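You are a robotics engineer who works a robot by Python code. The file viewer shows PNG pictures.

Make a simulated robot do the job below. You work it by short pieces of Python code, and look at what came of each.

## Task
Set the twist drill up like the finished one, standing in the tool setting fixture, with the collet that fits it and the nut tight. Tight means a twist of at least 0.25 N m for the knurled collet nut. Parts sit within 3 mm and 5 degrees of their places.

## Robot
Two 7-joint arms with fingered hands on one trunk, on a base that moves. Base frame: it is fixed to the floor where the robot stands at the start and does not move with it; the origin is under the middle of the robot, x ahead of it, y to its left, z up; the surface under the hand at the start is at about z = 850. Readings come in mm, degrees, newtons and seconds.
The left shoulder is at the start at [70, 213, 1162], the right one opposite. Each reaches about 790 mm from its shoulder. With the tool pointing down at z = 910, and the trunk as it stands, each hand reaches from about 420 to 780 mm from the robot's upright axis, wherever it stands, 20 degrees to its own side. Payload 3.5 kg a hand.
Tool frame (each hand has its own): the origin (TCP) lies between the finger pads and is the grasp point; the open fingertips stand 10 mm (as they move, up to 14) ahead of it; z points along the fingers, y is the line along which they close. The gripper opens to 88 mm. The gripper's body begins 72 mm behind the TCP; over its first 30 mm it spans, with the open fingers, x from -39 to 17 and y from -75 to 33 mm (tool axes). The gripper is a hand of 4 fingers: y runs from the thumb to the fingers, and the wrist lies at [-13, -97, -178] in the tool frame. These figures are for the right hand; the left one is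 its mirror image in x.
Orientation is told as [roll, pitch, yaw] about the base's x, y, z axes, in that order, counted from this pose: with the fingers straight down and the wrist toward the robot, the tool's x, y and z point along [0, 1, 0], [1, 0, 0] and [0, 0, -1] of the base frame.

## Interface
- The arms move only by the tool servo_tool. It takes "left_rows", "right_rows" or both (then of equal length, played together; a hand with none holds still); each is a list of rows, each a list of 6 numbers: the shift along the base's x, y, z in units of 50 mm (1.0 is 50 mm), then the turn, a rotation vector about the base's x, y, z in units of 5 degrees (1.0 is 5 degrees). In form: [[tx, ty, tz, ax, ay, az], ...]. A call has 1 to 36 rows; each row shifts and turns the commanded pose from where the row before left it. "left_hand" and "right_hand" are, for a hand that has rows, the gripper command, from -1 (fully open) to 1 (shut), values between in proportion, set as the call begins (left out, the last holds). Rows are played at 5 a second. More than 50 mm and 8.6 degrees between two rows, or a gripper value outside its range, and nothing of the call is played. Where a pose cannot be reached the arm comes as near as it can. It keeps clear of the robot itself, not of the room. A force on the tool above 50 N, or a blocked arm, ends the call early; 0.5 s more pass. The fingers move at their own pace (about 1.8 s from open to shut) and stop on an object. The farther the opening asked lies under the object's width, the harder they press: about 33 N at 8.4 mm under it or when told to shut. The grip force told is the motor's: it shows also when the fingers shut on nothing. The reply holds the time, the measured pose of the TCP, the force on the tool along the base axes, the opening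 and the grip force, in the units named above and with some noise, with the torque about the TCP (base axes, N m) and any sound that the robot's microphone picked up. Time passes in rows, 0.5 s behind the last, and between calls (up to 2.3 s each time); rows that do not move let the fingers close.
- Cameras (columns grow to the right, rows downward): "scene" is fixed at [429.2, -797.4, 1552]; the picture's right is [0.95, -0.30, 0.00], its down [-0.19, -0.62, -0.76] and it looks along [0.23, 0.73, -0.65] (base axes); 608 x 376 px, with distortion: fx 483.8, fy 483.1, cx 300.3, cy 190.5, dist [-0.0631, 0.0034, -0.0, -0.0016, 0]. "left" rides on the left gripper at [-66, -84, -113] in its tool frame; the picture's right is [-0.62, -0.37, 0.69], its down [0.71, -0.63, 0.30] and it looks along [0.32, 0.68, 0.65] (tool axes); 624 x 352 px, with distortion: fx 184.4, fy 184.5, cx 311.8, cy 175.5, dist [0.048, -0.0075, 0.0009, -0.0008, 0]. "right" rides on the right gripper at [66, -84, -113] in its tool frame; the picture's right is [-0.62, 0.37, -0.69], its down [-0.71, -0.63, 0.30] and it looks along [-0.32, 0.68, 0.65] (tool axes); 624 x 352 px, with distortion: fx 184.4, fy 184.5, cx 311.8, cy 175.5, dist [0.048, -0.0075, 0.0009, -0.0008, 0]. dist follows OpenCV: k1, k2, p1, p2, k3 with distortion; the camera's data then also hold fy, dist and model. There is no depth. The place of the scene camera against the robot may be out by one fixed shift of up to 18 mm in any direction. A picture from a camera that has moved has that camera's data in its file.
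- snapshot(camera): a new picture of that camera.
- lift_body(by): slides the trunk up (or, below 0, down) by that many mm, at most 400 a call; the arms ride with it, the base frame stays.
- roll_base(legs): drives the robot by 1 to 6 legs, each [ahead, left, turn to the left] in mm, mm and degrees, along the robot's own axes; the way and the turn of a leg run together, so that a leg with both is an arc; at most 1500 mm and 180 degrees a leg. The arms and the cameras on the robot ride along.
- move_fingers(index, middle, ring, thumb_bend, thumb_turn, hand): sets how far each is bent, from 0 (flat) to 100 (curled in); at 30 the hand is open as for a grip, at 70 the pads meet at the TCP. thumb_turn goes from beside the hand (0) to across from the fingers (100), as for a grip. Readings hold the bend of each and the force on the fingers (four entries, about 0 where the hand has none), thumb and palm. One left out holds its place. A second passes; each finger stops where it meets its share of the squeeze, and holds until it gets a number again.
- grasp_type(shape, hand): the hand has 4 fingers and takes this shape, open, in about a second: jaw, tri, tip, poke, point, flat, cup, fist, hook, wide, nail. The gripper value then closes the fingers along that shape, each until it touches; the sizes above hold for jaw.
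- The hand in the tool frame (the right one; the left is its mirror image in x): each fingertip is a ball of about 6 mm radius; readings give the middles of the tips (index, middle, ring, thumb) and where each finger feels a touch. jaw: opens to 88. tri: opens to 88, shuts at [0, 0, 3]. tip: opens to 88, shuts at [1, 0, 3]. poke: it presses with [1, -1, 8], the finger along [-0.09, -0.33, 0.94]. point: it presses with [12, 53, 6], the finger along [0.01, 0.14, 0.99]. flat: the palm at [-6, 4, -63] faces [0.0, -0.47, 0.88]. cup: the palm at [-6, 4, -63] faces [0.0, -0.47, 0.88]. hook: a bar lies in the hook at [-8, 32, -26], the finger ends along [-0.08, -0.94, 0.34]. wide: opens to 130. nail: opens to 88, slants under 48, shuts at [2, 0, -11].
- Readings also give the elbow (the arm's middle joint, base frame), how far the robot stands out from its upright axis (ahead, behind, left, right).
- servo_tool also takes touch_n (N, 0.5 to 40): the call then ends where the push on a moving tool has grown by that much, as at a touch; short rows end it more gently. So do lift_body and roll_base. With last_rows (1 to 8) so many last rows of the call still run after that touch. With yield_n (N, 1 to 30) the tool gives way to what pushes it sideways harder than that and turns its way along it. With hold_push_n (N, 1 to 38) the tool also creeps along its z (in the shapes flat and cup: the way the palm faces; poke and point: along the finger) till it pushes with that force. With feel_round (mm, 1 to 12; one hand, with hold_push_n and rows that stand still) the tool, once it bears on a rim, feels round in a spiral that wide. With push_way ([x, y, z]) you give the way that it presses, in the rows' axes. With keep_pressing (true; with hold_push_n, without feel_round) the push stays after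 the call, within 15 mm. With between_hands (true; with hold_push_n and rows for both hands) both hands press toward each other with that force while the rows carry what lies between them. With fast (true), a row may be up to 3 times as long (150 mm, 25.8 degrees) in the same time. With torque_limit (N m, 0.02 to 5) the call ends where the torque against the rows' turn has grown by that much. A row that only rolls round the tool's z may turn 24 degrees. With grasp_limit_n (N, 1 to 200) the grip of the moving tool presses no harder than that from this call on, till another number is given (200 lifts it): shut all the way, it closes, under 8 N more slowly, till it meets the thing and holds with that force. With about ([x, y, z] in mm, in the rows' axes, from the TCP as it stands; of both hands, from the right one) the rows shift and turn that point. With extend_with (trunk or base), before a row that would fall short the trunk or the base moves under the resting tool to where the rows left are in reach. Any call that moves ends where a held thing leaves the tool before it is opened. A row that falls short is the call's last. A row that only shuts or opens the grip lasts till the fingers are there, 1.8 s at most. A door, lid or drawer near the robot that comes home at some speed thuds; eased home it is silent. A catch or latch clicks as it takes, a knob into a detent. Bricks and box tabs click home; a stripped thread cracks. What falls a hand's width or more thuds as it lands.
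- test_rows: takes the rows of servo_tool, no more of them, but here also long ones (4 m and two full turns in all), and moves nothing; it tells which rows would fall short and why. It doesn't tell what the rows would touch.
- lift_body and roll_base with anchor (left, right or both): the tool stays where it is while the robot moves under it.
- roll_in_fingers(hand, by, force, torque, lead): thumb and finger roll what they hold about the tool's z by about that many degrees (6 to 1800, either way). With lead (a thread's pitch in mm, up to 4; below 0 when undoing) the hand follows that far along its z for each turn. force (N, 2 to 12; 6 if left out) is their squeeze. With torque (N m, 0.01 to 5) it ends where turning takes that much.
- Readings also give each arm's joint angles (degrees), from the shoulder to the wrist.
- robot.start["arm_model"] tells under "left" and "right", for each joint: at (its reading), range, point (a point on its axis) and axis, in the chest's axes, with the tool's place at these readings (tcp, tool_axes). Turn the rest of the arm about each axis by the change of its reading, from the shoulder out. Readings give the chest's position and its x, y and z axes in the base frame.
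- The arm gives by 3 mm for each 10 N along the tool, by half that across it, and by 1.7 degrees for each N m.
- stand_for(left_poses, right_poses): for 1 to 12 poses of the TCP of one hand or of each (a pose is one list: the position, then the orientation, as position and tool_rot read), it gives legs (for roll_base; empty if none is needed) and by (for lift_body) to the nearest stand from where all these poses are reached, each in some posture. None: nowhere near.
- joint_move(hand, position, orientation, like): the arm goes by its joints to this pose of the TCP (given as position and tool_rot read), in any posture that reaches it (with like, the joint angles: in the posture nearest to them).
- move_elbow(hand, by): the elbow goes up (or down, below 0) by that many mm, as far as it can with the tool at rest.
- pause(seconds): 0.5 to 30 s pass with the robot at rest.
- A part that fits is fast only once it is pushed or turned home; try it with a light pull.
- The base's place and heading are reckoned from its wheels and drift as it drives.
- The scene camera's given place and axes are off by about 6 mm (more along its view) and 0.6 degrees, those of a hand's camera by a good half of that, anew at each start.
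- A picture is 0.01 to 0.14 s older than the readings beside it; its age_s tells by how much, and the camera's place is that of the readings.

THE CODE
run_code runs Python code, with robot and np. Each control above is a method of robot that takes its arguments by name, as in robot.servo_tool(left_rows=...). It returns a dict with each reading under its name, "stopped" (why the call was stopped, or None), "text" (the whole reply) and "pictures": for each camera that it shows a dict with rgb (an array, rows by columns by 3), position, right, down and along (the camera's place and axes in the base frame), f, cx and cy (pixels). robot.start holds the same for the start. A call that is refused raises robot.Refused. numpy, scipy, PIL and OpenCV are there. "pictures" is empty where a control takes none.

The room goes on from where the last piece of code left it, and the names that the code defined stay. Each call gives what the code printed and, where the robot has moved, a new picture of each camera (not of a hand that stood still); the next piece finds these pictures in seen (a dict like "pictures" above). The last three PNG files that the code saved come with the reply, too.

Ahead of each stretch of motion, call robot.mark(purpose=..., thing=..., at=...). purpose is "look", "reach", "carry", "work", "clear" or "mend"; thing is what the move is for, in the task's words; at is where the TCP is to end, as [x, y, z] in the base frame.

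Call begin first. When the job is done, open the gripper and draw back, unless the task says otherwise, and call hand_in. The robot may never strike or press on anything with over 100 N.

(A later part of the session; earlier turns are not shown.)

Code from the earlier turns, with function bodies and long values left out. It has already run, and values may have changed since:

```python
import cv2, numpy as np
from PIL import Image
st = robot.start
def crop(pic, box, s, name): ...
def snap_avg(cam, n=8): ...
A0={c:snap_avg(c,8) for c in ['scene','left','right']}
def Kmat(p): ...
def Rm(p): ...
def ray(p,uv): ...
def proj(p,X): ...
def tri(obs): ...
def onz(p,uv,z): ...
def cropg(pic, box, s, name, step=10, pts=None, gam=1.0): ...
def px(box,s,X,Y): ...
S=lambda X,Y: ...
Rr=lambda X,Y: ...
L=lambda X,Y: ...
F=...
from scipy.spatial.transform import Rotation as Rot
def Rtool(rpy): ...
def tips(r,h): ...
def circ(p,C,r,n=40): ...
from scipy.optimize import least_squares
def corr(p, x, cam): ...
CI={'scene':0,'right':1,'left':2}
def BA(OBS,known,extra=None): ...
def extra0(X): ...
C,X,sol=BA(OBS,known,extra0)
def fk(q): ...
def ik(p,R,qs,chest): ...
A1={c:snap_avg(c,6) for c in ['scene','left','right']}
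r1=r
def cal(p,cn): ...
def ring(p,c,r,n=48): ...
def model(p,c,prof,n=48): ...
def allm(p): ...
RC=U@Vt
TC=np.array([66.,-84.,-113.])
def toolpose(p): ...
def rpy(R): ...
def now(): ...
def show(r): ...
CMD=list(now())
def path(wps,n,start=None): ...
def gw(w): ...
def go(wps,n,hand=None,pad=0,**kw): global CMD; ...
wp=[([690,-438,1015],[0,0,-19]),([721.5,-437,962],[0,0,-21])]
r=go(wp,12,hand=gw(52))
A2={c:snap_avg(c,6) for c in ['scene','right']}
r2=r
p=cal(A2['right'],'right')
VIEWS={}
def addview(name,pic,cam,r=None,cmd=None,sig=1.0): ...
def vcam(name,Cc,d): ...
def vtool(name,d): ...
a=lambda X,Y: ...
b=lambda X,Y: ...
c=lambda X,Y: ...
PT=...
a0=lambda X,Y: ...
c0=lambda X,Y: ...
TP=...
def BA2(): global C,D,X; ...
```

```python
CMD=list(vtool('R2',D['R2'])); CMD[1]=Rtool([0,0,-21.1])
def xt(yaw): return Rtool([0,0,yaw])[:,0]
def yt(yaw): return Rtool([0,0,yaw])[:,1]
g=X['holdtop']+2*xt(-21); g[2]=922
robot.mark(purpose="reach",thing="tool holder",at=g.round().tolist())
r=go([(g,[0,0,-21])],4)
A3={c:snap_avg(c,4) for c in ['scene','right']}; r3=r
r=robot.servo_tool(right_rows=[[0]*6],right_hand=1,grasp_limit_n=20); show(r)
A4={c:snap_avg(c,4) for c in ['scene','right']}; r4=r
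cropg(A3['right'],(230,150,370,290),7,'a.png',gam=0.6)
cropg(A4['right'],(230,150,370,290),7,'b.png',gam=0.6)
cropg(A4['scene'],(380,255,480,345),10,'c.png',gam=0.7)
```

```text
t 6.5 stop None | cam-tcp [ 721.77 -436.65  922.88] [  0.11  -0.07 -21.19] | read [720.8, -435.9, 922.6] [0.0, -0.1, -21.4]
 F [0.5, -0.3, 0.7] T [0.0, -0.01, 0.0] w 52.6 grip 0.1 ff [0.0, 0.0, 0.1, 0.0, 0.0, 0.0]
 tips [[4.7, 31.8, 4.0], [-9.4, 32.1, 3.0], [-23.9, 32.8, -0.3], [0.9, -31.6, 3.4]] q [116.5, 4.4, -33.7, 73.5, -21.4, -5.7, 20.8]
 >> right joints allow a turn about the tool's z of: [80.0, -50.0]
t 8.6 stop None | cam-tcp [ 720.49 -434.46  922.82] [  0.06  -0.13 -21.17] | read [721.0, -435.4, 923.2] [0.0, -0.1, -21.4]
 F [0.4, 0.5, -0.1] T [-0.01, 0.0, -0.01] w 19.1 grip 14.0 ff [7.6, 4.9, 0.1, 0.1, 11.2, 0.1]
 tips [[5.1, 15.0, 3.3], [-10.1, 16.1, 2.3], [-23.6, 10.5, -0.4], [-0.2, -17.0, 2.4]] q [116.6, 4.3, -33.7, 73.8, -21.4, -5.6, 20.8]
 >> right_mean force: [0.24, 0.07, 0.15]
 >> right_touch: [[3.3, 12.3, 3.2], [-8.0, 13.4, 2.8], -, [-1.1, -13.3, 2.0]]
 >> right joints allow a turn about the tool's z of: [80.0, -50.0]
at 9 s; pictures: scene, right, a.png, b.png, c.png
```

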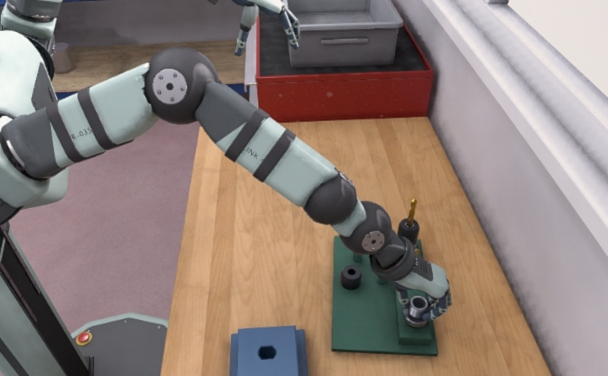

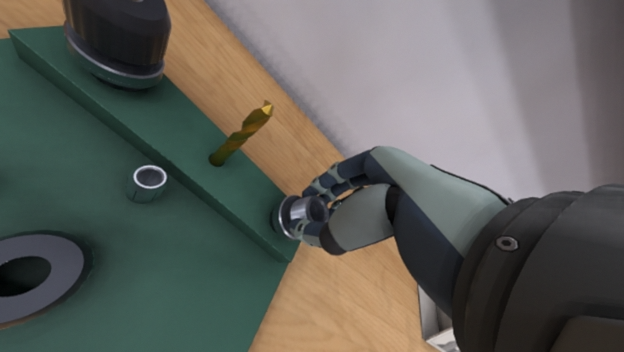

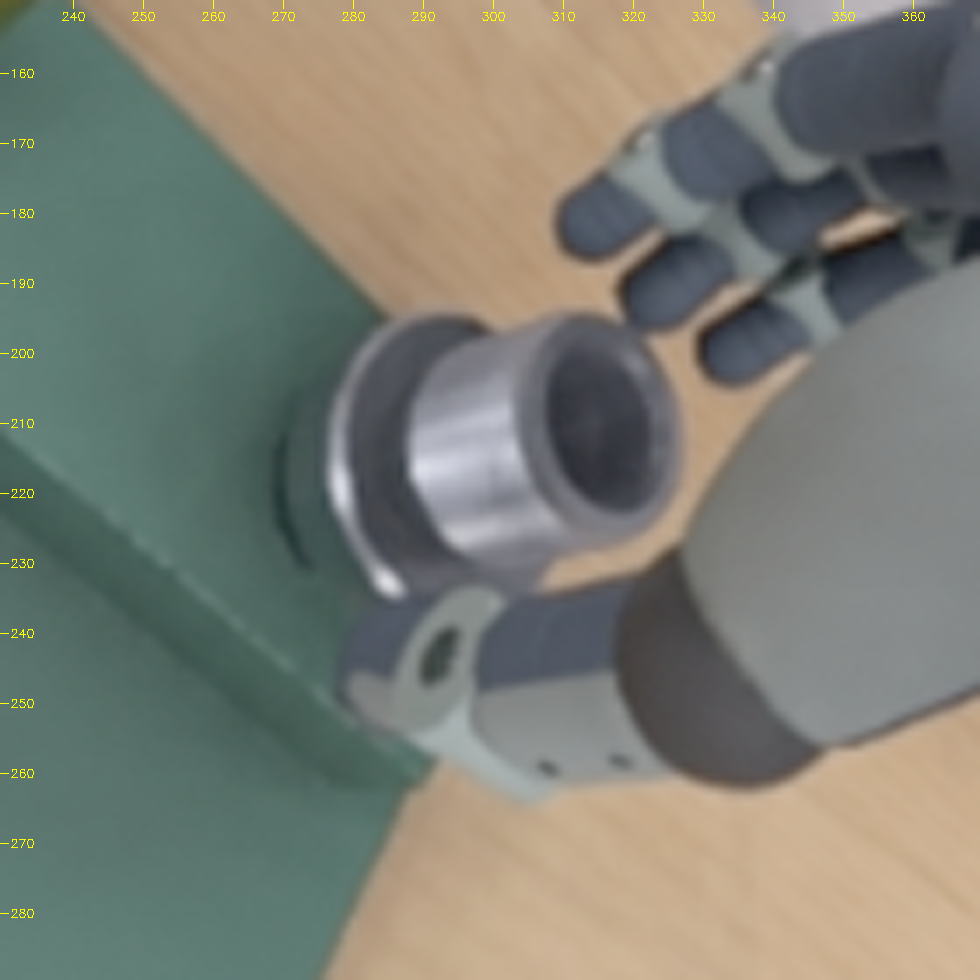

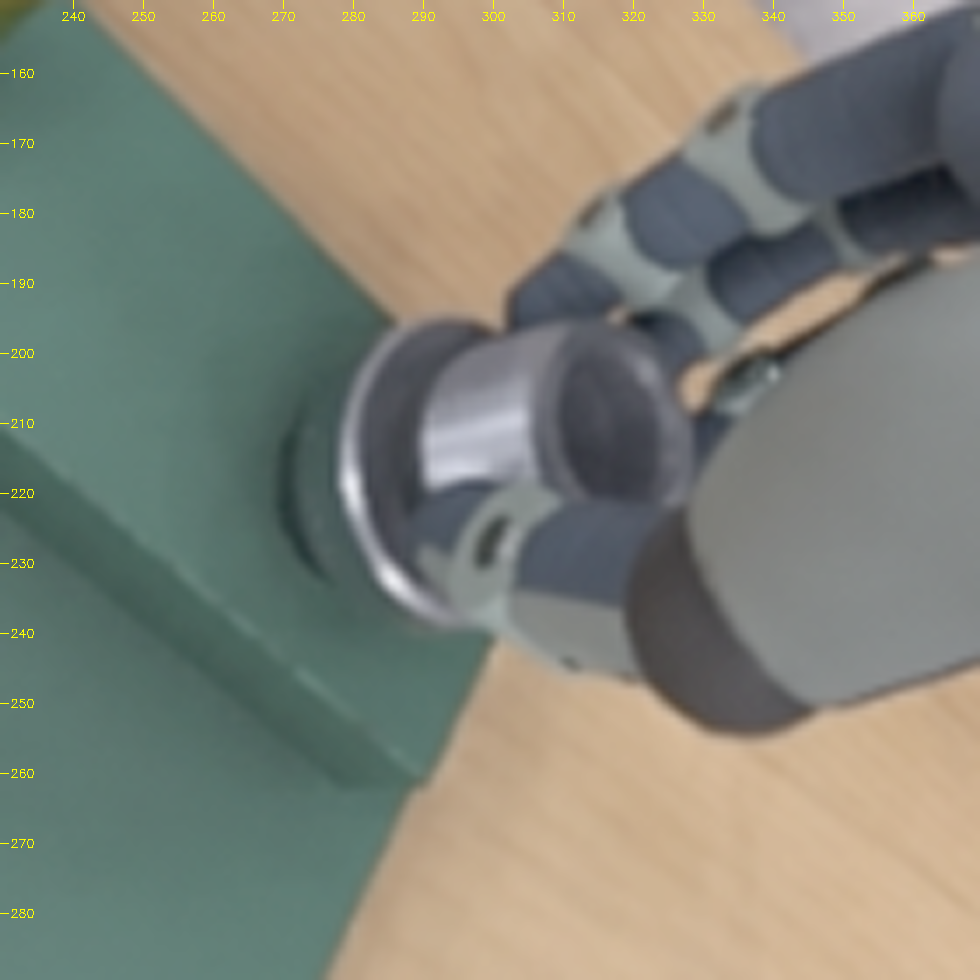

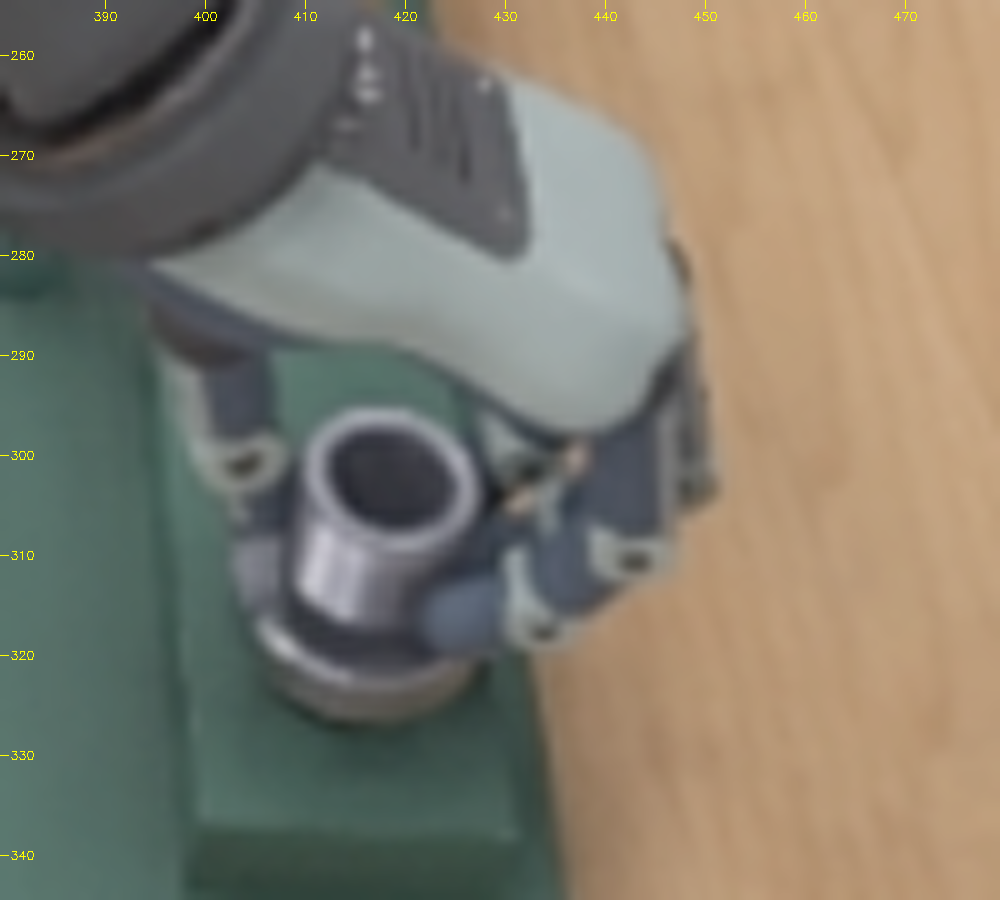

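```python
g2=CMD[0]+[0,0,55]
robot.mark(purpose="carry",thing="tool holder",at=g2.round().tolist())
r=go([(g2,CMD[1])],6)
A5={c:snap_avg(c,8) for c in ['scene','right']}; r5=r; cmd5=CMD[0].copy()
cropg(A5['right'],(215,165,345,275),8,'a.png',gam=0.6)
cropg(A5['scene'],(385,235,475,345),10,'c.png',gam=0.6)
```

```text
t 10.3 stop None | cam-tcp [ 721.   -436.58  977.44] [  0.02   0.02 -21.02] | read [721.9, -437.6, 976.6] [0.0, -0.1, -21.4]
 F [0.8, 0.0, -2.4] T [0.03, 0.01, 0.0] w 15.8 grip 20.4 ff [9.3, 9.0, 0.0, 0.1, 16.4, 0.1]
 tips [[7.2, 11.6, 2.2], [-8.4, 15.6, 3.5], [-23.1, 8.5, -0.2], [0.3, -16.3, 2.0]] q [123.3, 3.6, -35.2, 74.6, -23.1, -11.3, 20.1]
 >> right_touch: [[4.7, 10.1, 2.4], [-8.1, 12.7, 3.7], -, [-0.9, -13.1, 2.1]]
 >> right joints allow a turn about the tool's z of: [80.0, -50.0]
at 10 s; pictures: scene, right, a.png, c.png
```

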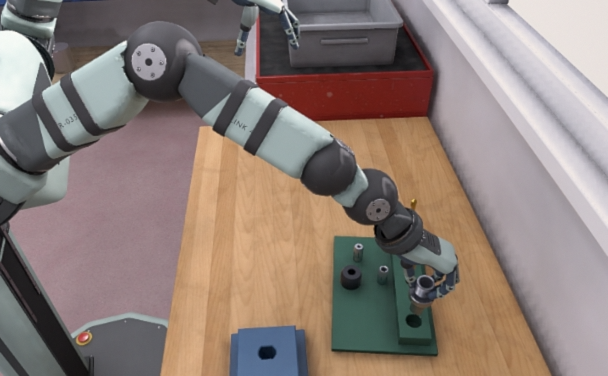

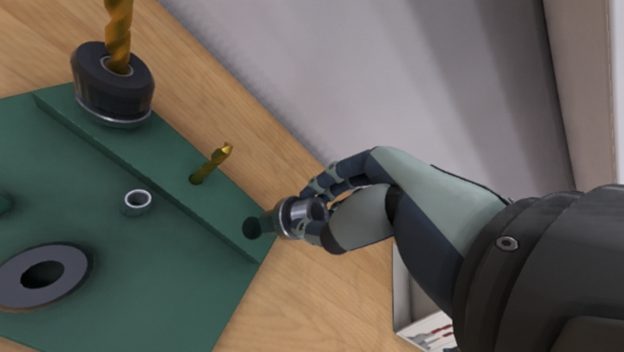

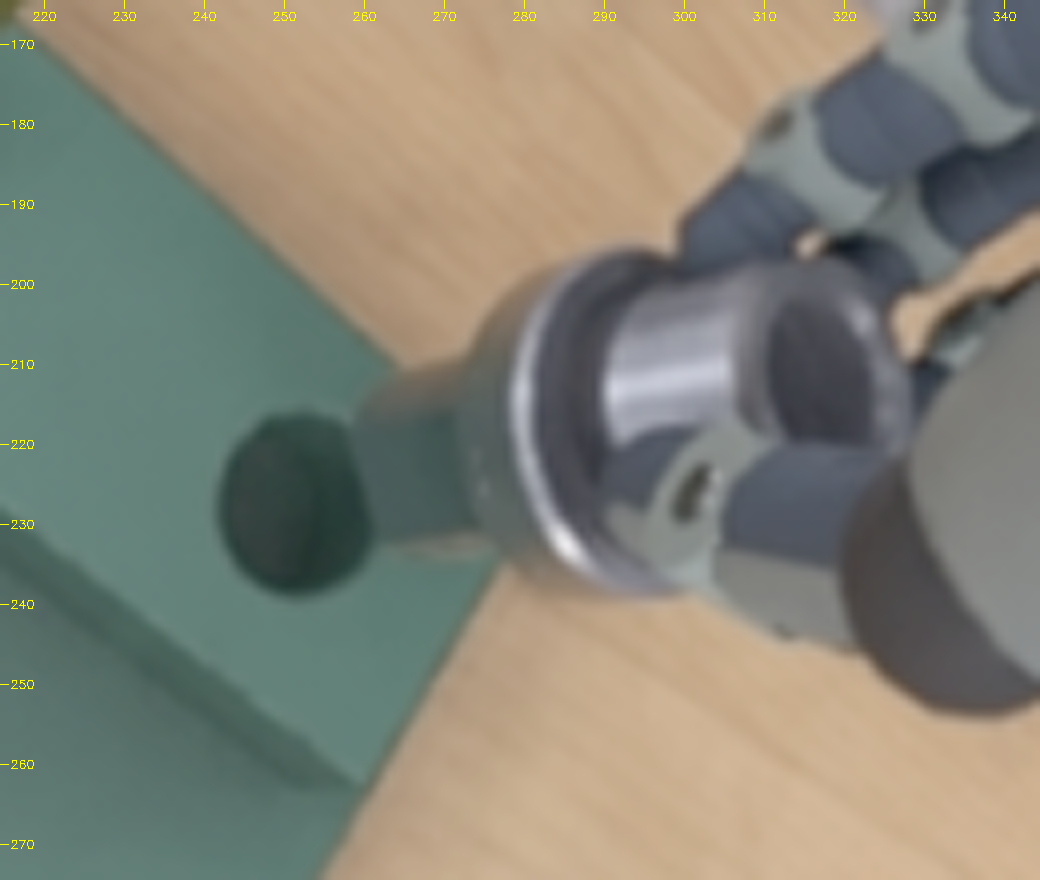

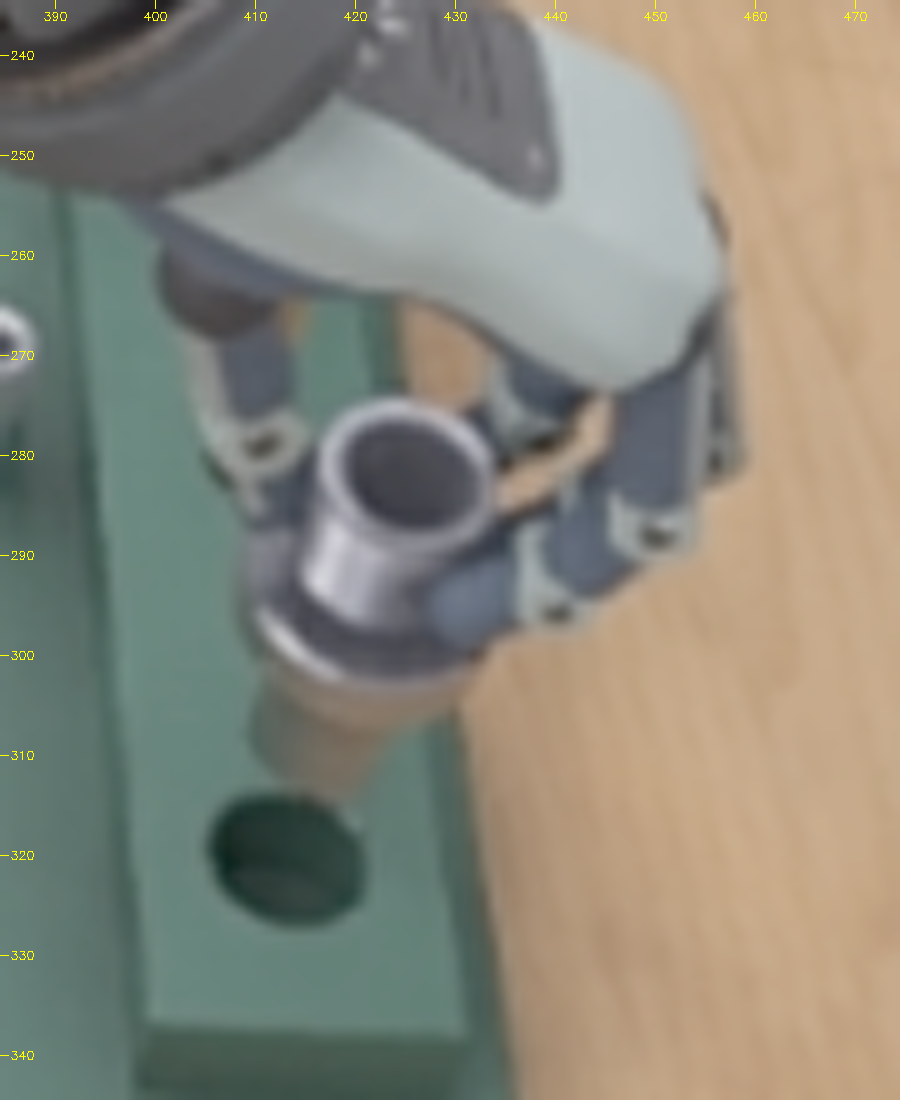

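```python
def big(pic,box,s,name,pts=None,gam=0.7,lo=None,hi=None,lines=None,ret=False):
    x0,y0,x1,y1=box; im=pic['f32'][y0:y1,x0:x1].astype(np.float32)
    lo=np.percentile(im,0.5) if lo is None else lo; hi=np.percentile(im,99) if hi is None else hi
    im=cv2.resize(im,None,fx=s,fy=s,interpolation=cv2.INTER_LANCZOS4)
    im=(255*np.clip((im-lo)/(hi-lo),0,1)**gam).astype(np.uint8).copy()
    if pts is not None:
        for u,v in pts: cv2.circle(im,(int(round((u-x0+.5)*s)),int(round((v-y0+.5)*s))),1,(255,0,0),-1)
    if ret: return im
    Image.fromarray(im).save(name)
big(A5['right'],(250,188,335,248),14,'a.png',hi=200)
big(A5['scene'],(400,268,444,320),20,'b.png',hi=200)
big(A3['right'],(262,188,335,245),14,'c.png',hi=220)
```

```text
at 10 s; pictures: a.png, b.png, c.png
```

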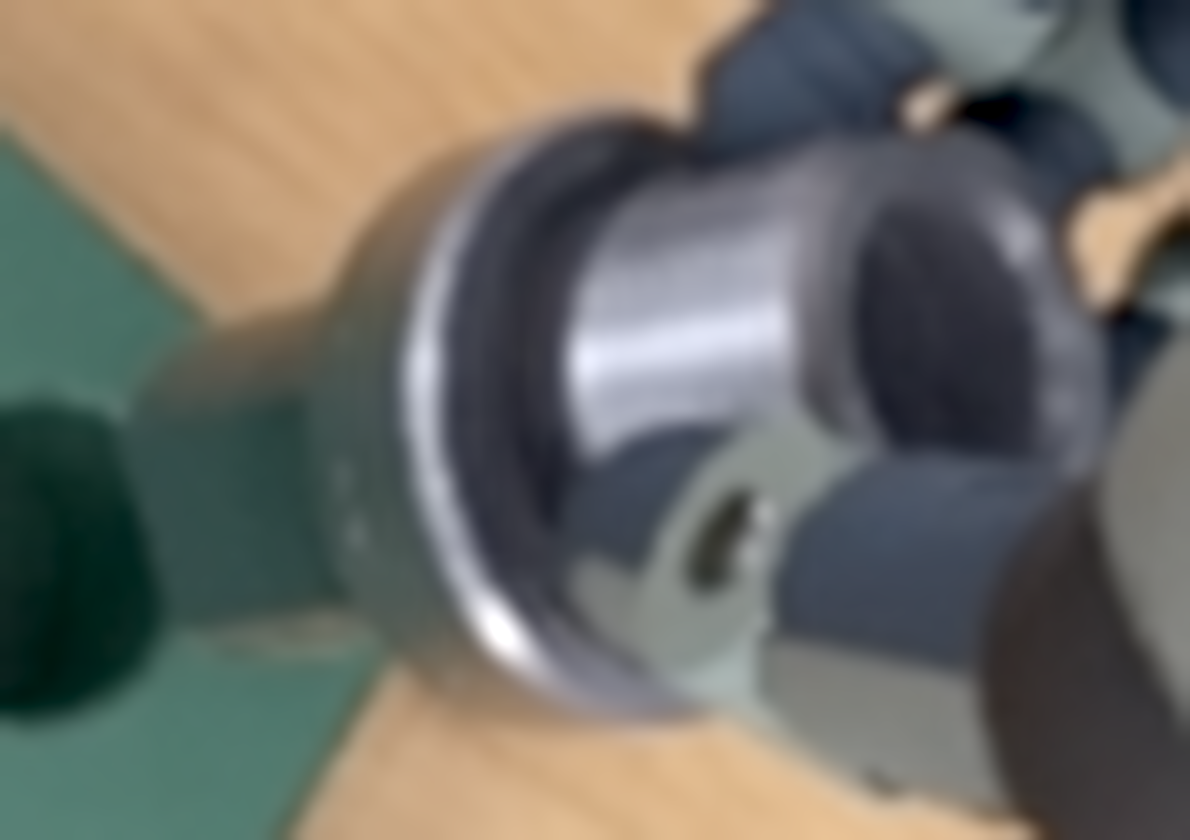

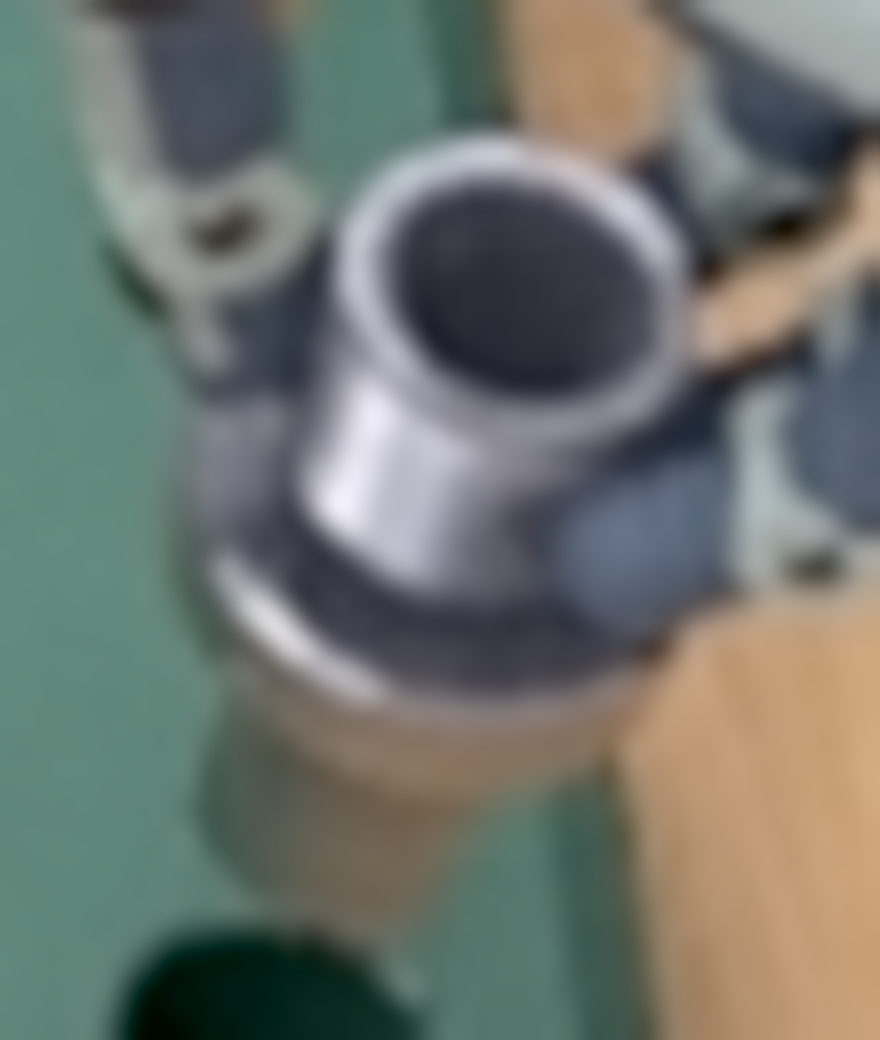

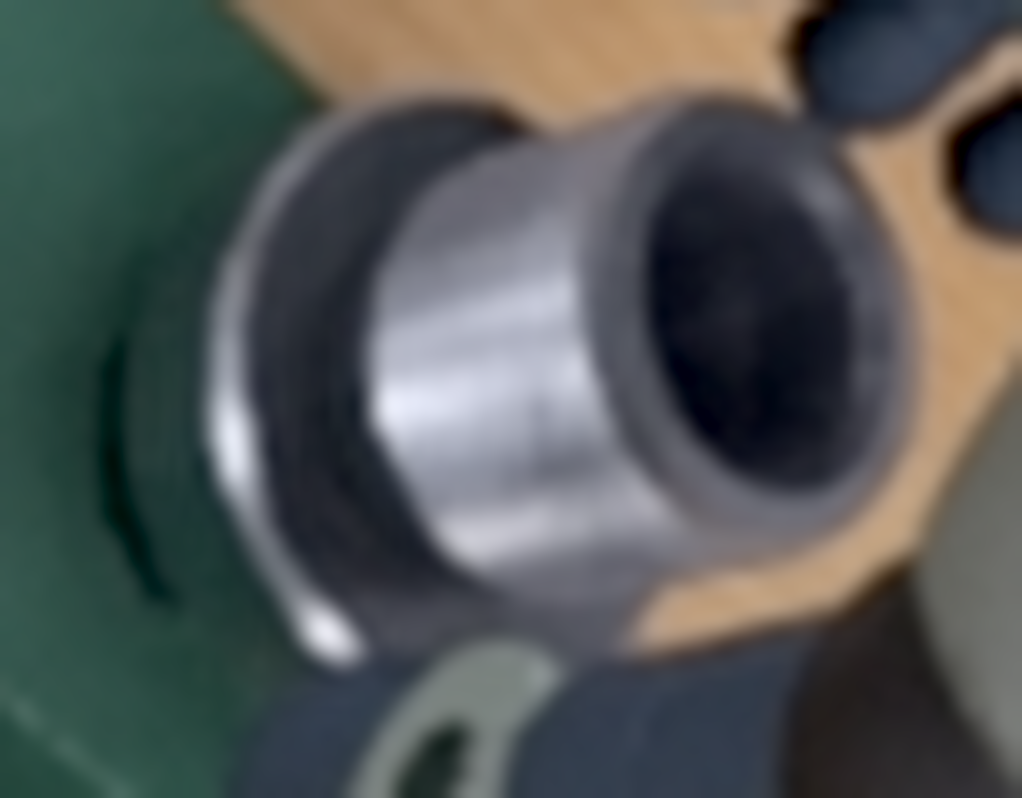

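```python
def B(box,s,L): return np.array([px(box,s,x,y) for x,y in L])
def dist_poly(P,Q):
    a=Q[:-1];d=Q[1:]-a; w=P[:,None]-a[None]; t=np.clip((w*d).sum(2)/(d*d).sum(1),0,1)
    e=w-t[...,None]*d; n=np.linalg.norm(e,axis=2); i=n.argmin(1); k=np.arange(len(P))
    return n[k,i]*np.sign(d[i,0]*e[k,i,1]-d[i,1]*e[k,i,0])
TT=np.linspace(0,2*np.pi,121)
def circ3(o,R,h,r,T=TT): return o+np.stack([r*np.cos(T),r*np.sin(T),h+0*T],1)@R.T
def poseR(t): return Rot.from_euler('xy',t[:2],degrees=True).as_matrix()
def silh(cam,o,R,r,h0,h1,side):
    c=R.T@(cam['position']-o); a=np.arctan2(c[1],c[0])+side*np.arccos(r/np.hypot(c[0],c[1]))
    return proj(cam,o+np.array([[r*np.cos(a),r*np.sin(a),h] for h in np.linspace(h0,h1,5)])@R.T)
addview('R3',A3['right'],'right',r3,g,sig=.7); addview('R5',A5['right'],'right',r5,cmd5,sig=.7)
Z6=np.zeros(6); SC=vcam('S',C,Z6)
b3=lambda L:B((262,188),14,L); b5=lambda L:B((250,188),14,L); s5=lambda L:B((400,268),20,L)
E3={'to':b3([(590,200),(582,290),(600,390),(650,470),(720,520),(800,535),(870,500),(910,400),(905,290),(860,170),(790,110),(700,95),(630,130)]),
'ti':b3([(648,280),(660,370),(710,450),(790,495),(850,460),(660,190),(885,350),(830,190)]),
'nb':b3([(375,300),(370,380),(400,470),(450,555),(490,580),(400,220),(450,175),(520,145)]),
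'ft':b3([(228,350),(232,450),(270,540),(330,640),(245,260),(290,170),(360,110),(450,92)]),
'fb':b3([(128,350),(122,420),(140,510),(175,595)])}
E5={'to':b5([(795,250),(795,340),(820,420),(830,170),(900,130),(980,130),(1060,210),(1105,340),(1100,440)]),
'ti':b5([(855,290),(865,380),(885,440),(870,220),(910,190)]),
'nb':b5([(567,350),(572,420),(585,265),(625,195),(680,165)]),
'ft':b5([(425,370),(435,470),(470,570),(510,640),(570,695),(650,720),(435,270),(480,175),(540,125),(610,105)]),
'fb':b5([(310,400),(312,480),(340,590),(390,660),(330,300),(380,210),(440,160)]),
'sb':b5([(150,380),(180,345),(130,425),(168,622)])}
S5={'to':s5([(340,260),(390,165),(490,135),(600,170),(680,260),(690,340),(640,420),(550,445),(430,410),(360,340)]),
'ti':s5([(388,270),(430,195),(500,178),(600,215),(660,310),(620,380),(540,398),(440,360)]),
'nb':s5([(300,490),(340,550),(420,595),(500,610)]),
'ft':s5([(225,570),(290,645),(360,690),(450,712),(550,705),(630,670)]),
'fb':s5([(190,600),(280,740),(380,795),(470,805),(560,780)]),
'sb':s5([(195,810),(230,870),(380,945)])}
fl1=b5([(135,425),(305,400)]); fl2=b5([(170,625),(345,605)]); flb=b5([(128,430),(165,610)])
su=b5([(210,325),(310,305)]); sl=b5([(290,655),(370,650)]); ssl=s5([(205,760),(230,690)]); ssr=s5([(420,910),(470,830)])
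names=['to','ti','nb','ft','fb','sb']
def flatline(o,R,psi,af,r,h0,h1,side):
    a=np.radians(psi)+side*np.arccos(af/r)
    return o+np.array([[r*np.cos(a),r*np.sin(a),h] for h in np.linspace(h0,h1,5)])@R.T
def fres(x):
    prof=dict(zip(names,[(0,x[0]),(0,x[1]),(x[2],x[3]),(x[4],x[5]),(x[6],x[7]),(x[8],x[9])])); af=x[10]; psi=x[11]
    o3=x[12:15]; o5=x[15:18]; R5=poseR(x[18:20]); d3=x[20:23]; d5=x[23:26]; R3=poseR(x[26:28])
    c3=vcam('R3',C,np.r_[d3,0,0,0]); c5=vcam('R5',C,np.r_[d5,0,0,0]); r=[d3/.7,d5/.7,(o3-X['holdtop'])/.5,x[26:28]/.7]
    for k,P_ in E3.items(): r.append(dist_poly(P_,proj(c3,circ3(o3,R3,*prof[k])))/.4)
    for k,P_ in E5.items(): r.append(dist_poly(P_,proj(c5,circ3(o5,R5,*prof[k])))/.4)
    for k,P_ in S5.items(): r.append(dist_poly(P_,proj(SC,circ3(o5,R5,*prof[k])))/.4)
    l1=flatline(o5,R5,psi,af,x[9],-20,-90,-1); l2=flatline(o5,R5,psi,af,x[9],-20,-90,1)
    r+=[dist_poly(fl1,proj(c5,l1))/.3,dist_poly(fl2,proj(c5,l2))/.3]
    r+=[dist_poly(su,silh(c5,o5,R5,x[9],-20,-90,-1))/.4,dist_poly(sl,silh(c5,o5,R5,x[9],-20,-90,1))/.6,dist_poly(ssl,silh(SC,o5,R5,x[9],-20,-90,-1))/.4,dist_poly(ssr,silh(SC,o5,R5,x[9],-20,-90,1))/.6]
    return np.concatenate(r)
x0=np.r_[13.3,10,-20,13.5,-24,19,-34,19.5,-72,12.5,10,130,X['holdtop'],X['holdtop']+[0,-1,55],0,0,np.zeros(8)]
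s=least_squares(fres,x0,loss='soft_l1'); x=s.x; xH=x.copy()
print(s.cost,len(s.fun)); print('prof',x[:11],'psi',x[11],'o3',x[12:15],'o5',x[15:18],'tilt',x[18:20],x[20:])
print(s.fun[-12:])
prof=dict(zip(names,[(0,x[0]),(0,x[1]),(x[2],x[3]),(x[4],x[5]),(x[6],x[7]),(x[8],x[9])]))
def holder_pts(cam,o,R,psi):
    P_=[proj(cam,circ3(o,R,*prof[k],TT[::2])) for k in names]
    for ps in (psi,psi+180):
      for sd in (-1,1):
        l=flatline(o,R,ps,xH[10],xH[9],xH[6],xH[8],sd); P_.append(proj(cam,np.linspace(l[0],l[-1],15)))
    return np.vstack(P_)
c5=vcam('R5',C,np.r_[x[23:26],0,0,0])
big(A5['right'],(250,188,335,248),14,'a.png',hi=200,pts=holder_pts(c5,x[15:18],poseR(x[18:20]),x[11]))
big(A5['scene'],(400,268,444,320),20,'b.png',hi=200,pts=holder_pts(SC,x[15:18],poseR(x[18:20]),x[11]))
tp,tR=vtool('R5',np.r_[x[23:26],0,0,0]); print(tp,rpy(tR),'in tool',tR.T@(x[15:18]-tp),tR.T@poseR(x[18:20])[:,2])
```

```text
43.27220160512601 140
prof [ 13.34   9.75 -18.97  14.32 -25.86  19.67 -38.25  19.2  -71.18  12.02   9.65] psi 127.63722270950612 o3 [ 720.05 -438.72  930.18] o5 [ 719.62 -442.91  984.64] tilt [ 3.16 -0.45] [-0.18  0.43 -0.01  0.11 -0.19 -0.02 -0.87  0.17]
[ 1.97 -1.51  0.78 -0.7   0.9  -0.31 -1.06 -1.75 -0.86 -1.26  4.62  2.93]
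[ 721.31 -437.13  976.99] [  0.02   0.02 -21.02] in tool [-5.99  0.5  -7.65] [-0.05  0.01 -1.  ]
at 10 s; pictures: a.png, b.png
```

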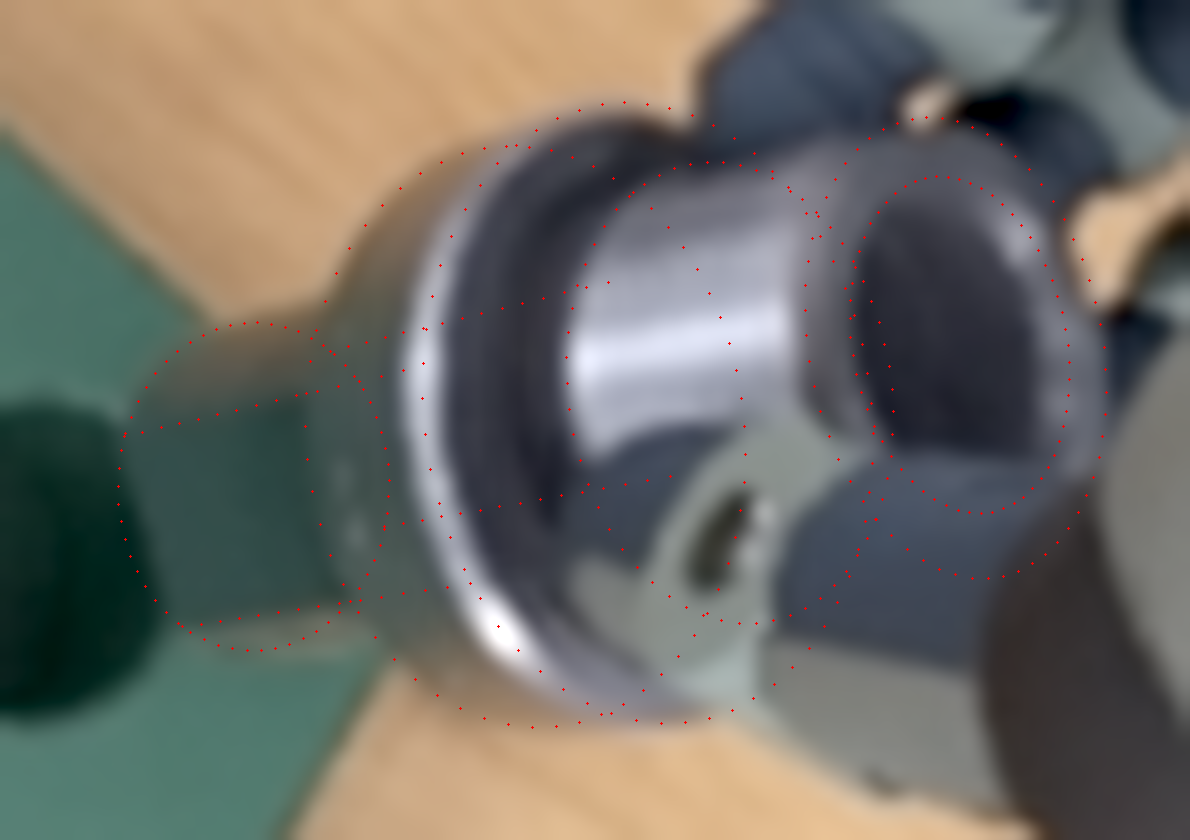

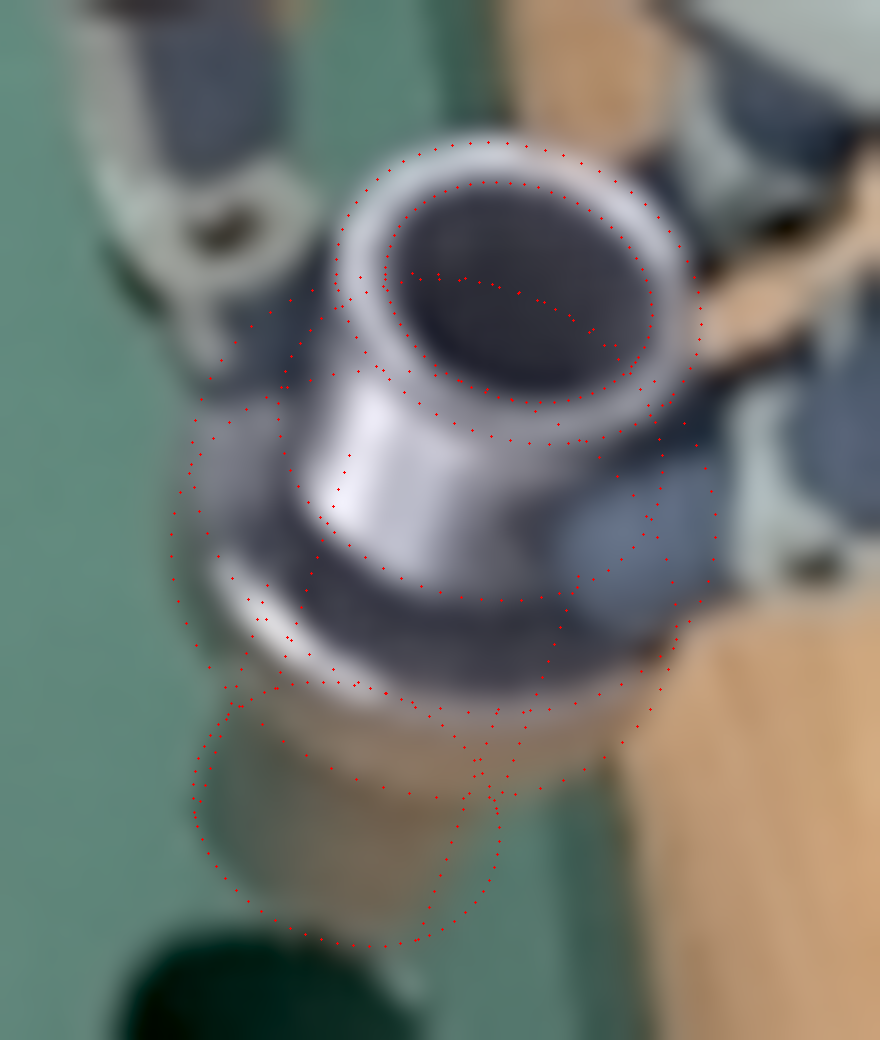

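```python
def fres2(x):
    r=fres(x); r=r[:-2]
    o5=x[15:18]; R5=poseR(x[18:20]); c5=vcam('R5',C,np.r_[x[23:26],0,0,0])
    l1=flatline(o5,R5,x[11],x[10],x[9],x[8],x[8],-1)[0]; l2=flatline(o5,R5,x[11],x[10],x[9],x[8],x[8],1)[0]
    e=dist_poly(flb,proj(c5,np.linspace(l1,l2,3)))/.4
    return np.r_[r,e,dist_poly(ssr,proj(SC,flatline(o5,R5,x[11]+180,x[10],x[9],-20,-90,1)))/1.0]
s=least_squares(fres2,xH,loss='soft_l1'); x=s.x; xH=x.copy()
print(s.cost); print('prof',x[:11],'psi',x[11],'o5',x[15:18],'tilt',x[18:20],x[20:]); print(s.fun[-14:])
prof=dict(zip(names,[(0,x[0]),(0,x[1]),(x[2],x[3]),(x[4],x[5]),(x[6],x[7]),(x[8],x[9])]))
tp,tR=vtool('R5',np.r_[x[23:26],0,0,0])
RH=poseR(x[18:20])@Rot.from_euler('z',x[11],degrees=True).as_matrix()
Hin=(tR.T@(x[15:18]-tp), tR.T@RH); print(Hin)
# hole outline by half-level contour
def contour(pic,box,level=None,ch=2,s=8,seed=None):
    x0,y0,x1,y1=box; im=pic['f32'][y0:y1,x0:x1,ch].astype(np.float32)
    im=cv2.resize(im,None,fx=s,fy=s,interpolation=cv2.INTER_CUBIC)
    if level is None: level=(np.percentile(im,5)+np.percentile(im,80))/2
    cs,_=cv2.findContours((im<level).astype(np.uint8),cv2.RETR_EXTERNAL,cv2.CHAIN_APPROX_NONE)
    c=max(cs,key=cv2.contourArea)[:,0].astype(float)
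    return (c+.5)/s-.5+[x0,y0]
def dd(c,psi,r,af,T=TT):
    P_=np.stack([np.clip(r*np.cos(T),-af,af),r*np.sin(T),0*T],1)
    return np.array(c)+P_@Rot.from_euler('z',psi,degrees=True).as_matrix().T
cs=contour(A0['scene'],(252,340,284,366))[::6]; cr=contour(A1['right'],(206,206,236,236))[::6]
c1=vcam('R1',C,D['R1'])
for cam,cc in ((SC,cs),(c1,cr)):
    s=least_squares(lambda y:dist_poly(cc,proj(cam,dd([y[0],y[1],897.2],y[2],y[3],y[4]))),[477.5,-432,77,13,10.5]); print(s.x,np.std(s.fun))
```

```text
40.24364247462058
prof [ 13.34   9.75 -18.95  14.34 -25.85  19.68 -38.19  19.24 -71.15  12.17   9.79] psi 125.87245679794601 o5 [ 719.66 -442.92  984.66] tilt [ 3.04 -0.45] [-0.18  0.44 -0.    0.18 -0.24 -0.03 -0.89  0.17]
[ 1.02 -2.6   0.57 -0.99  0.76 -0.49 -0.68 -1.37 -0.89 -1.32 -0.56  1.64  2.19  1.16]
(array([-5.97,  0.45, -7.68]), array([[ 0.55, -0.84, -0.05],
       [-0.84, -0.55,  0.01],
       [-0.04,  0.04, -1.  ]]))
[ 477.49 -432.46   78.34   13.07   10.45] 0.15246463515354042
[ 477.62 -432.56   76.78   13.05   10.69] 0.10366602606264126
at 10 s; pictures: none, as the robot has not moved
```

```python
def tool_for(inh,o,R):
    Rt=R@inh[1].T; return np.array(o,float)-Rt@inh[0],Rt
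Rz=lambda a: Rot.from_euler('z',a,degrees=True).as_matrix()
HOLE=np.array([477.55,-432.5,897.3])
CMD=[tp.copy(),Rtool([0.0,0,-21.1])]
pT,RT=tool_for(Hin,[HOLE[0],HOLE[1],978],Rz(76.2)); print(pT,rpy(RT))
mid=(CMD[0]+pT)/2+[0,0,22]
Rmid=Rot.from_rotvec(Rot.from_matrix(RT@CMD[1].T).as_rotvec()*.5).as_matrix()@CMD[1]
wp=[(mid,Rmid),(pT,RT)]
rows,_=path(wp,14); print(np.abs(rows).max(0))
t=robot.test_rows(right_rows=rows+[[0,0,-0.9,0,0,0]]); print(t['text'])
if 'every row is in reach' in t['text']:
    robot.mark(purpose="carry",thing="tool holder",at=pT.round().tolist())
    r=go(wp,14)
    A6={c:snap_avg(c,8) for c in ['scene','right']}; r6=r; cmd6=CMD[0].copy()
    addview('R6',A6['right'],'right',r6,cmd6,sig=.7)
    c6=vcam('R6',C,Z6); tp,tR=vtool('R6',Z6); o=tp+tR@Hin[0]; R=tR@Hin[1]; print(o,R)
    big(A6['right'],(240,185,335,255),12,'a.png',hi=200,pts=np.vstack([holder_pts(c6,o,R,0),proj(c6,dd(HOLE,76.7,13.05,10.6))]))
    big(A6['scene'],(235,300,300,370),14,'b.png',hi=200,pts=np.vstack([holder_pts(SC,o,R,0),proj(SC,dd(HOLE,76.7,13.05,10.6))]))
```

```text
[ 482.68 -430.32  970.01] [ -2.97  -0.64 -70.69]
[0.47 0.01 0.1  0.05 0.03 0.97]
every row is in reach
right fingertips at the last pose, as now bent (base frame): [[492.0, -438.0, 922.0], [478.0, -447.0, 922.0], [462.0, -444.0, 926.0], [476.0, -414.0, 923.0]]
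t 12.4 stop stopped in row 9 (right hand): the held thing left the tool; the commanded pose is now the measured one | cam-tcp [ 595.96 -434.39  997.97] [ -1.84  -0.13 -47.  ] | read [596.7, -434.4, 996.3] [-1.9, -0.1, -47.2]
 F [-0.9, 0.0, -0.4] T [-0.01, 0.01, -0.02] w 0.0 grip 1.4 ff [0.0, 0.0, 0.0, 0.0, 0.1, 0.0]
 tips [[5.8, 5.5, 4.0], [-9.1, 5.7, 2.5], [-22.7, 2.6, 0.6], [-0.6, -6.5, 3.5]] q [137.7, -11.6, -36.7, 109.1, -10.7, -5.3, 37.2]
 >> right joints allow a turn about the tool's z of: [230.0, -120.0]
 >> stopped in row 9 (right hand): the held thing left the tool; the commanded pose is now the measured one
[ 591.56 -437.8  1005.35] [[-0.17 -0.99 -0.01]
 [ 0.99 -0.17 -0.02]
 [ 0.02 -0.01  1.  ]]
at 13 s; pictures: scene, right, a.png, b.png
```

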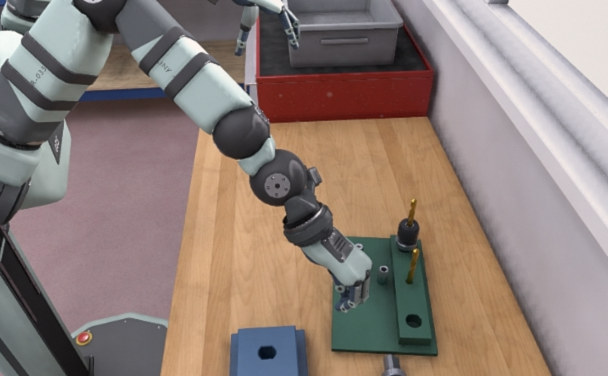

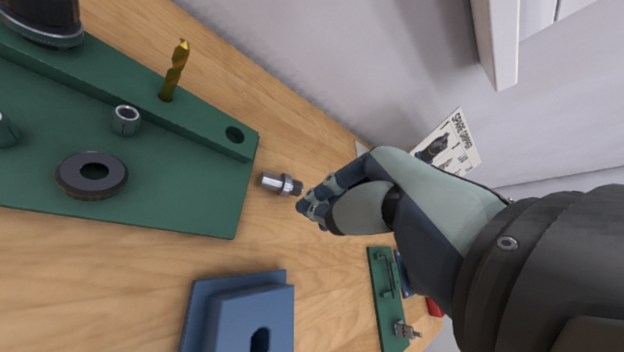

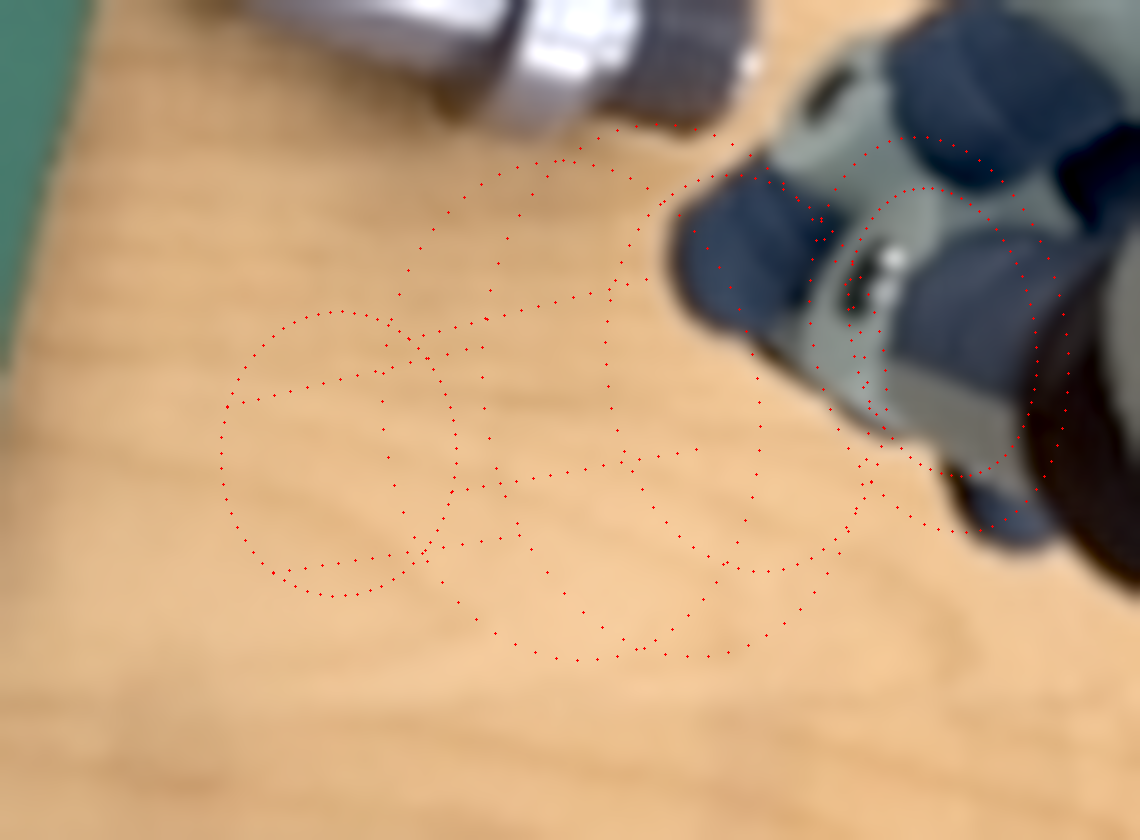

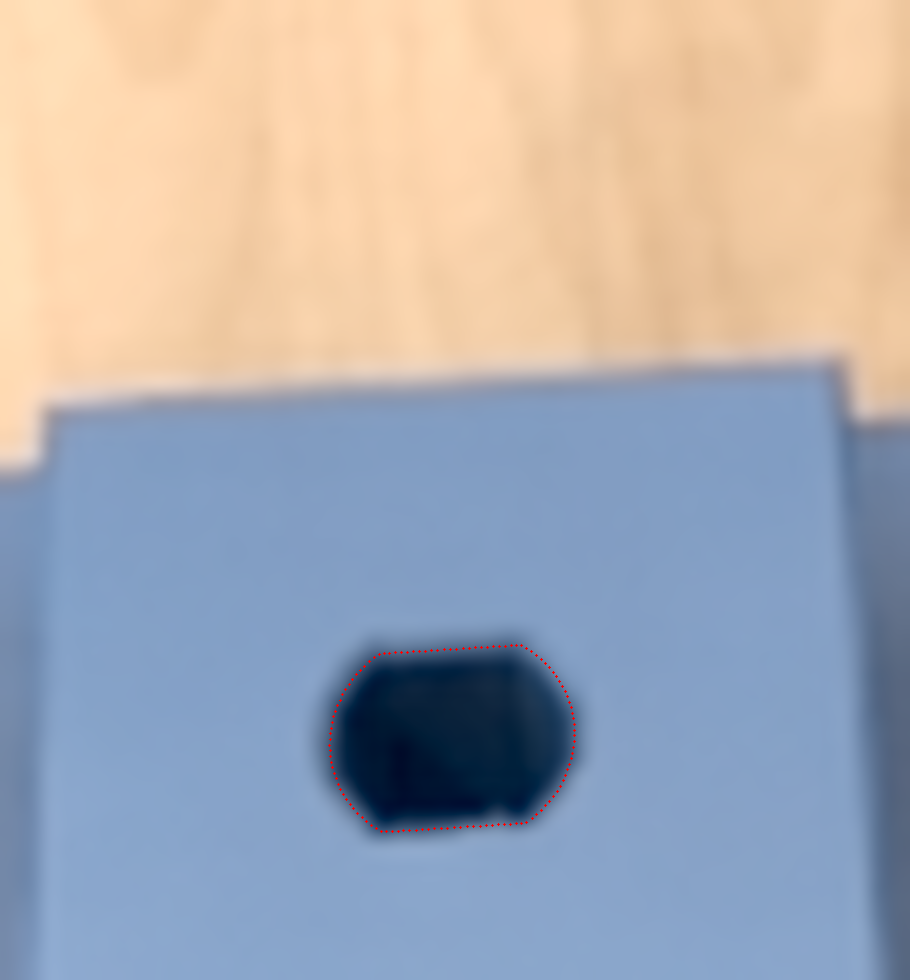

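```python
A6={c:snap_avg(c,8) for c in ['scene','right','left']}
print(r6['text'])
c6=vcam('R6',C,Z6)
big(A6['right'],(245,160,325,210),14,'a.png',hi=250,gam=.8)
big(A6['scene'],(370,340,420,376),20,'b.png',hi=250,gam=.8)
cropg(A6['right'],(0,0,330,352),3,'c.png',step=20,pts=np.vstack([proj(c6,np.array(list(X.values()))),proj(c6,dd(HOLE,76.7,13.05,10.6))]))
```

```text
time_s: 12.4
left_position: [593.8, -42.4, 1194.7]
left_tool_rot: [0.0, 0.2, -0.3]
left_force: [-0.1, -0.6, -0.2]
left_ft_torque: [-0.02, -0.02, 0.01]
left_width: 87.4
left_grip_force: 0.0
left_shape: jaw
left_bend: [30.0, 30.0, 30.0, 30.0, 97.0]
left_finger forces: [0.1, 0.1, 0.0, 0.0, 0.0, 0.0]
left_fingertips: [[-4.4, 48.8, 1.8], [8.8, 49.8, 3.1], [23.3, 49.4, -0.2], [0.5, -49.9, 1.4]]
left_joint angles: [152.3, -1.7, 58.4, 83.9, 60.3, -28.4, -4.1]
left_elbow: [307.5, 157.0, 1416.0]
right_position: [596.7, -434.4, 996.3]
right_tool_rot: [-1.9, -0.1, -47.2]
right_force: [-0.9, 0.0, -0.4]
right_ft_torque: [-0.01, 0.01, -0.02]
right_width: 0.0
right_grip_force: 1.4
right_shape: jaw
right_bend: [68.0, 70.0, 71.0, 70.0, 100.0]
right_finger forces: [0.0, 0.0, 0.0, 0.0, 0.1, 0.0]
right_fingertips: [[5.8, 5.5, 4.0], [-9.1, 5.7, 2.5], [-22.7, 2.6, 0.6], [-0.6, -6.5, 3.5]]
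right_joint angles: [137.7, -11.6, -36.7, 109.1, -10.7, -5.3, 37.2]
right_elbow: [368.5, -199.2, 1363.3]
right joints allow a turn about the tool's z of: [230.0, -120.0]
trunk travel left (down, up): [-725.0, 115.0]
robot x, y, heading: [83.5, -26.0, -0.1]
stands out: [574.0, 265.0, 274.0, 456.0]
chest position: [88.2, -25.5, 1162.2]
chest axes: [[1.0, -0.0008, -0.004], [0.0008, 1.0, 0.0012], [0.004, -0.0012, 1.0]]
stopped in row 9 (right hand): the held thing left the tool; the commanded pose is now the measured one
at 13 s; pictures: a.png, b.png, c.png
```

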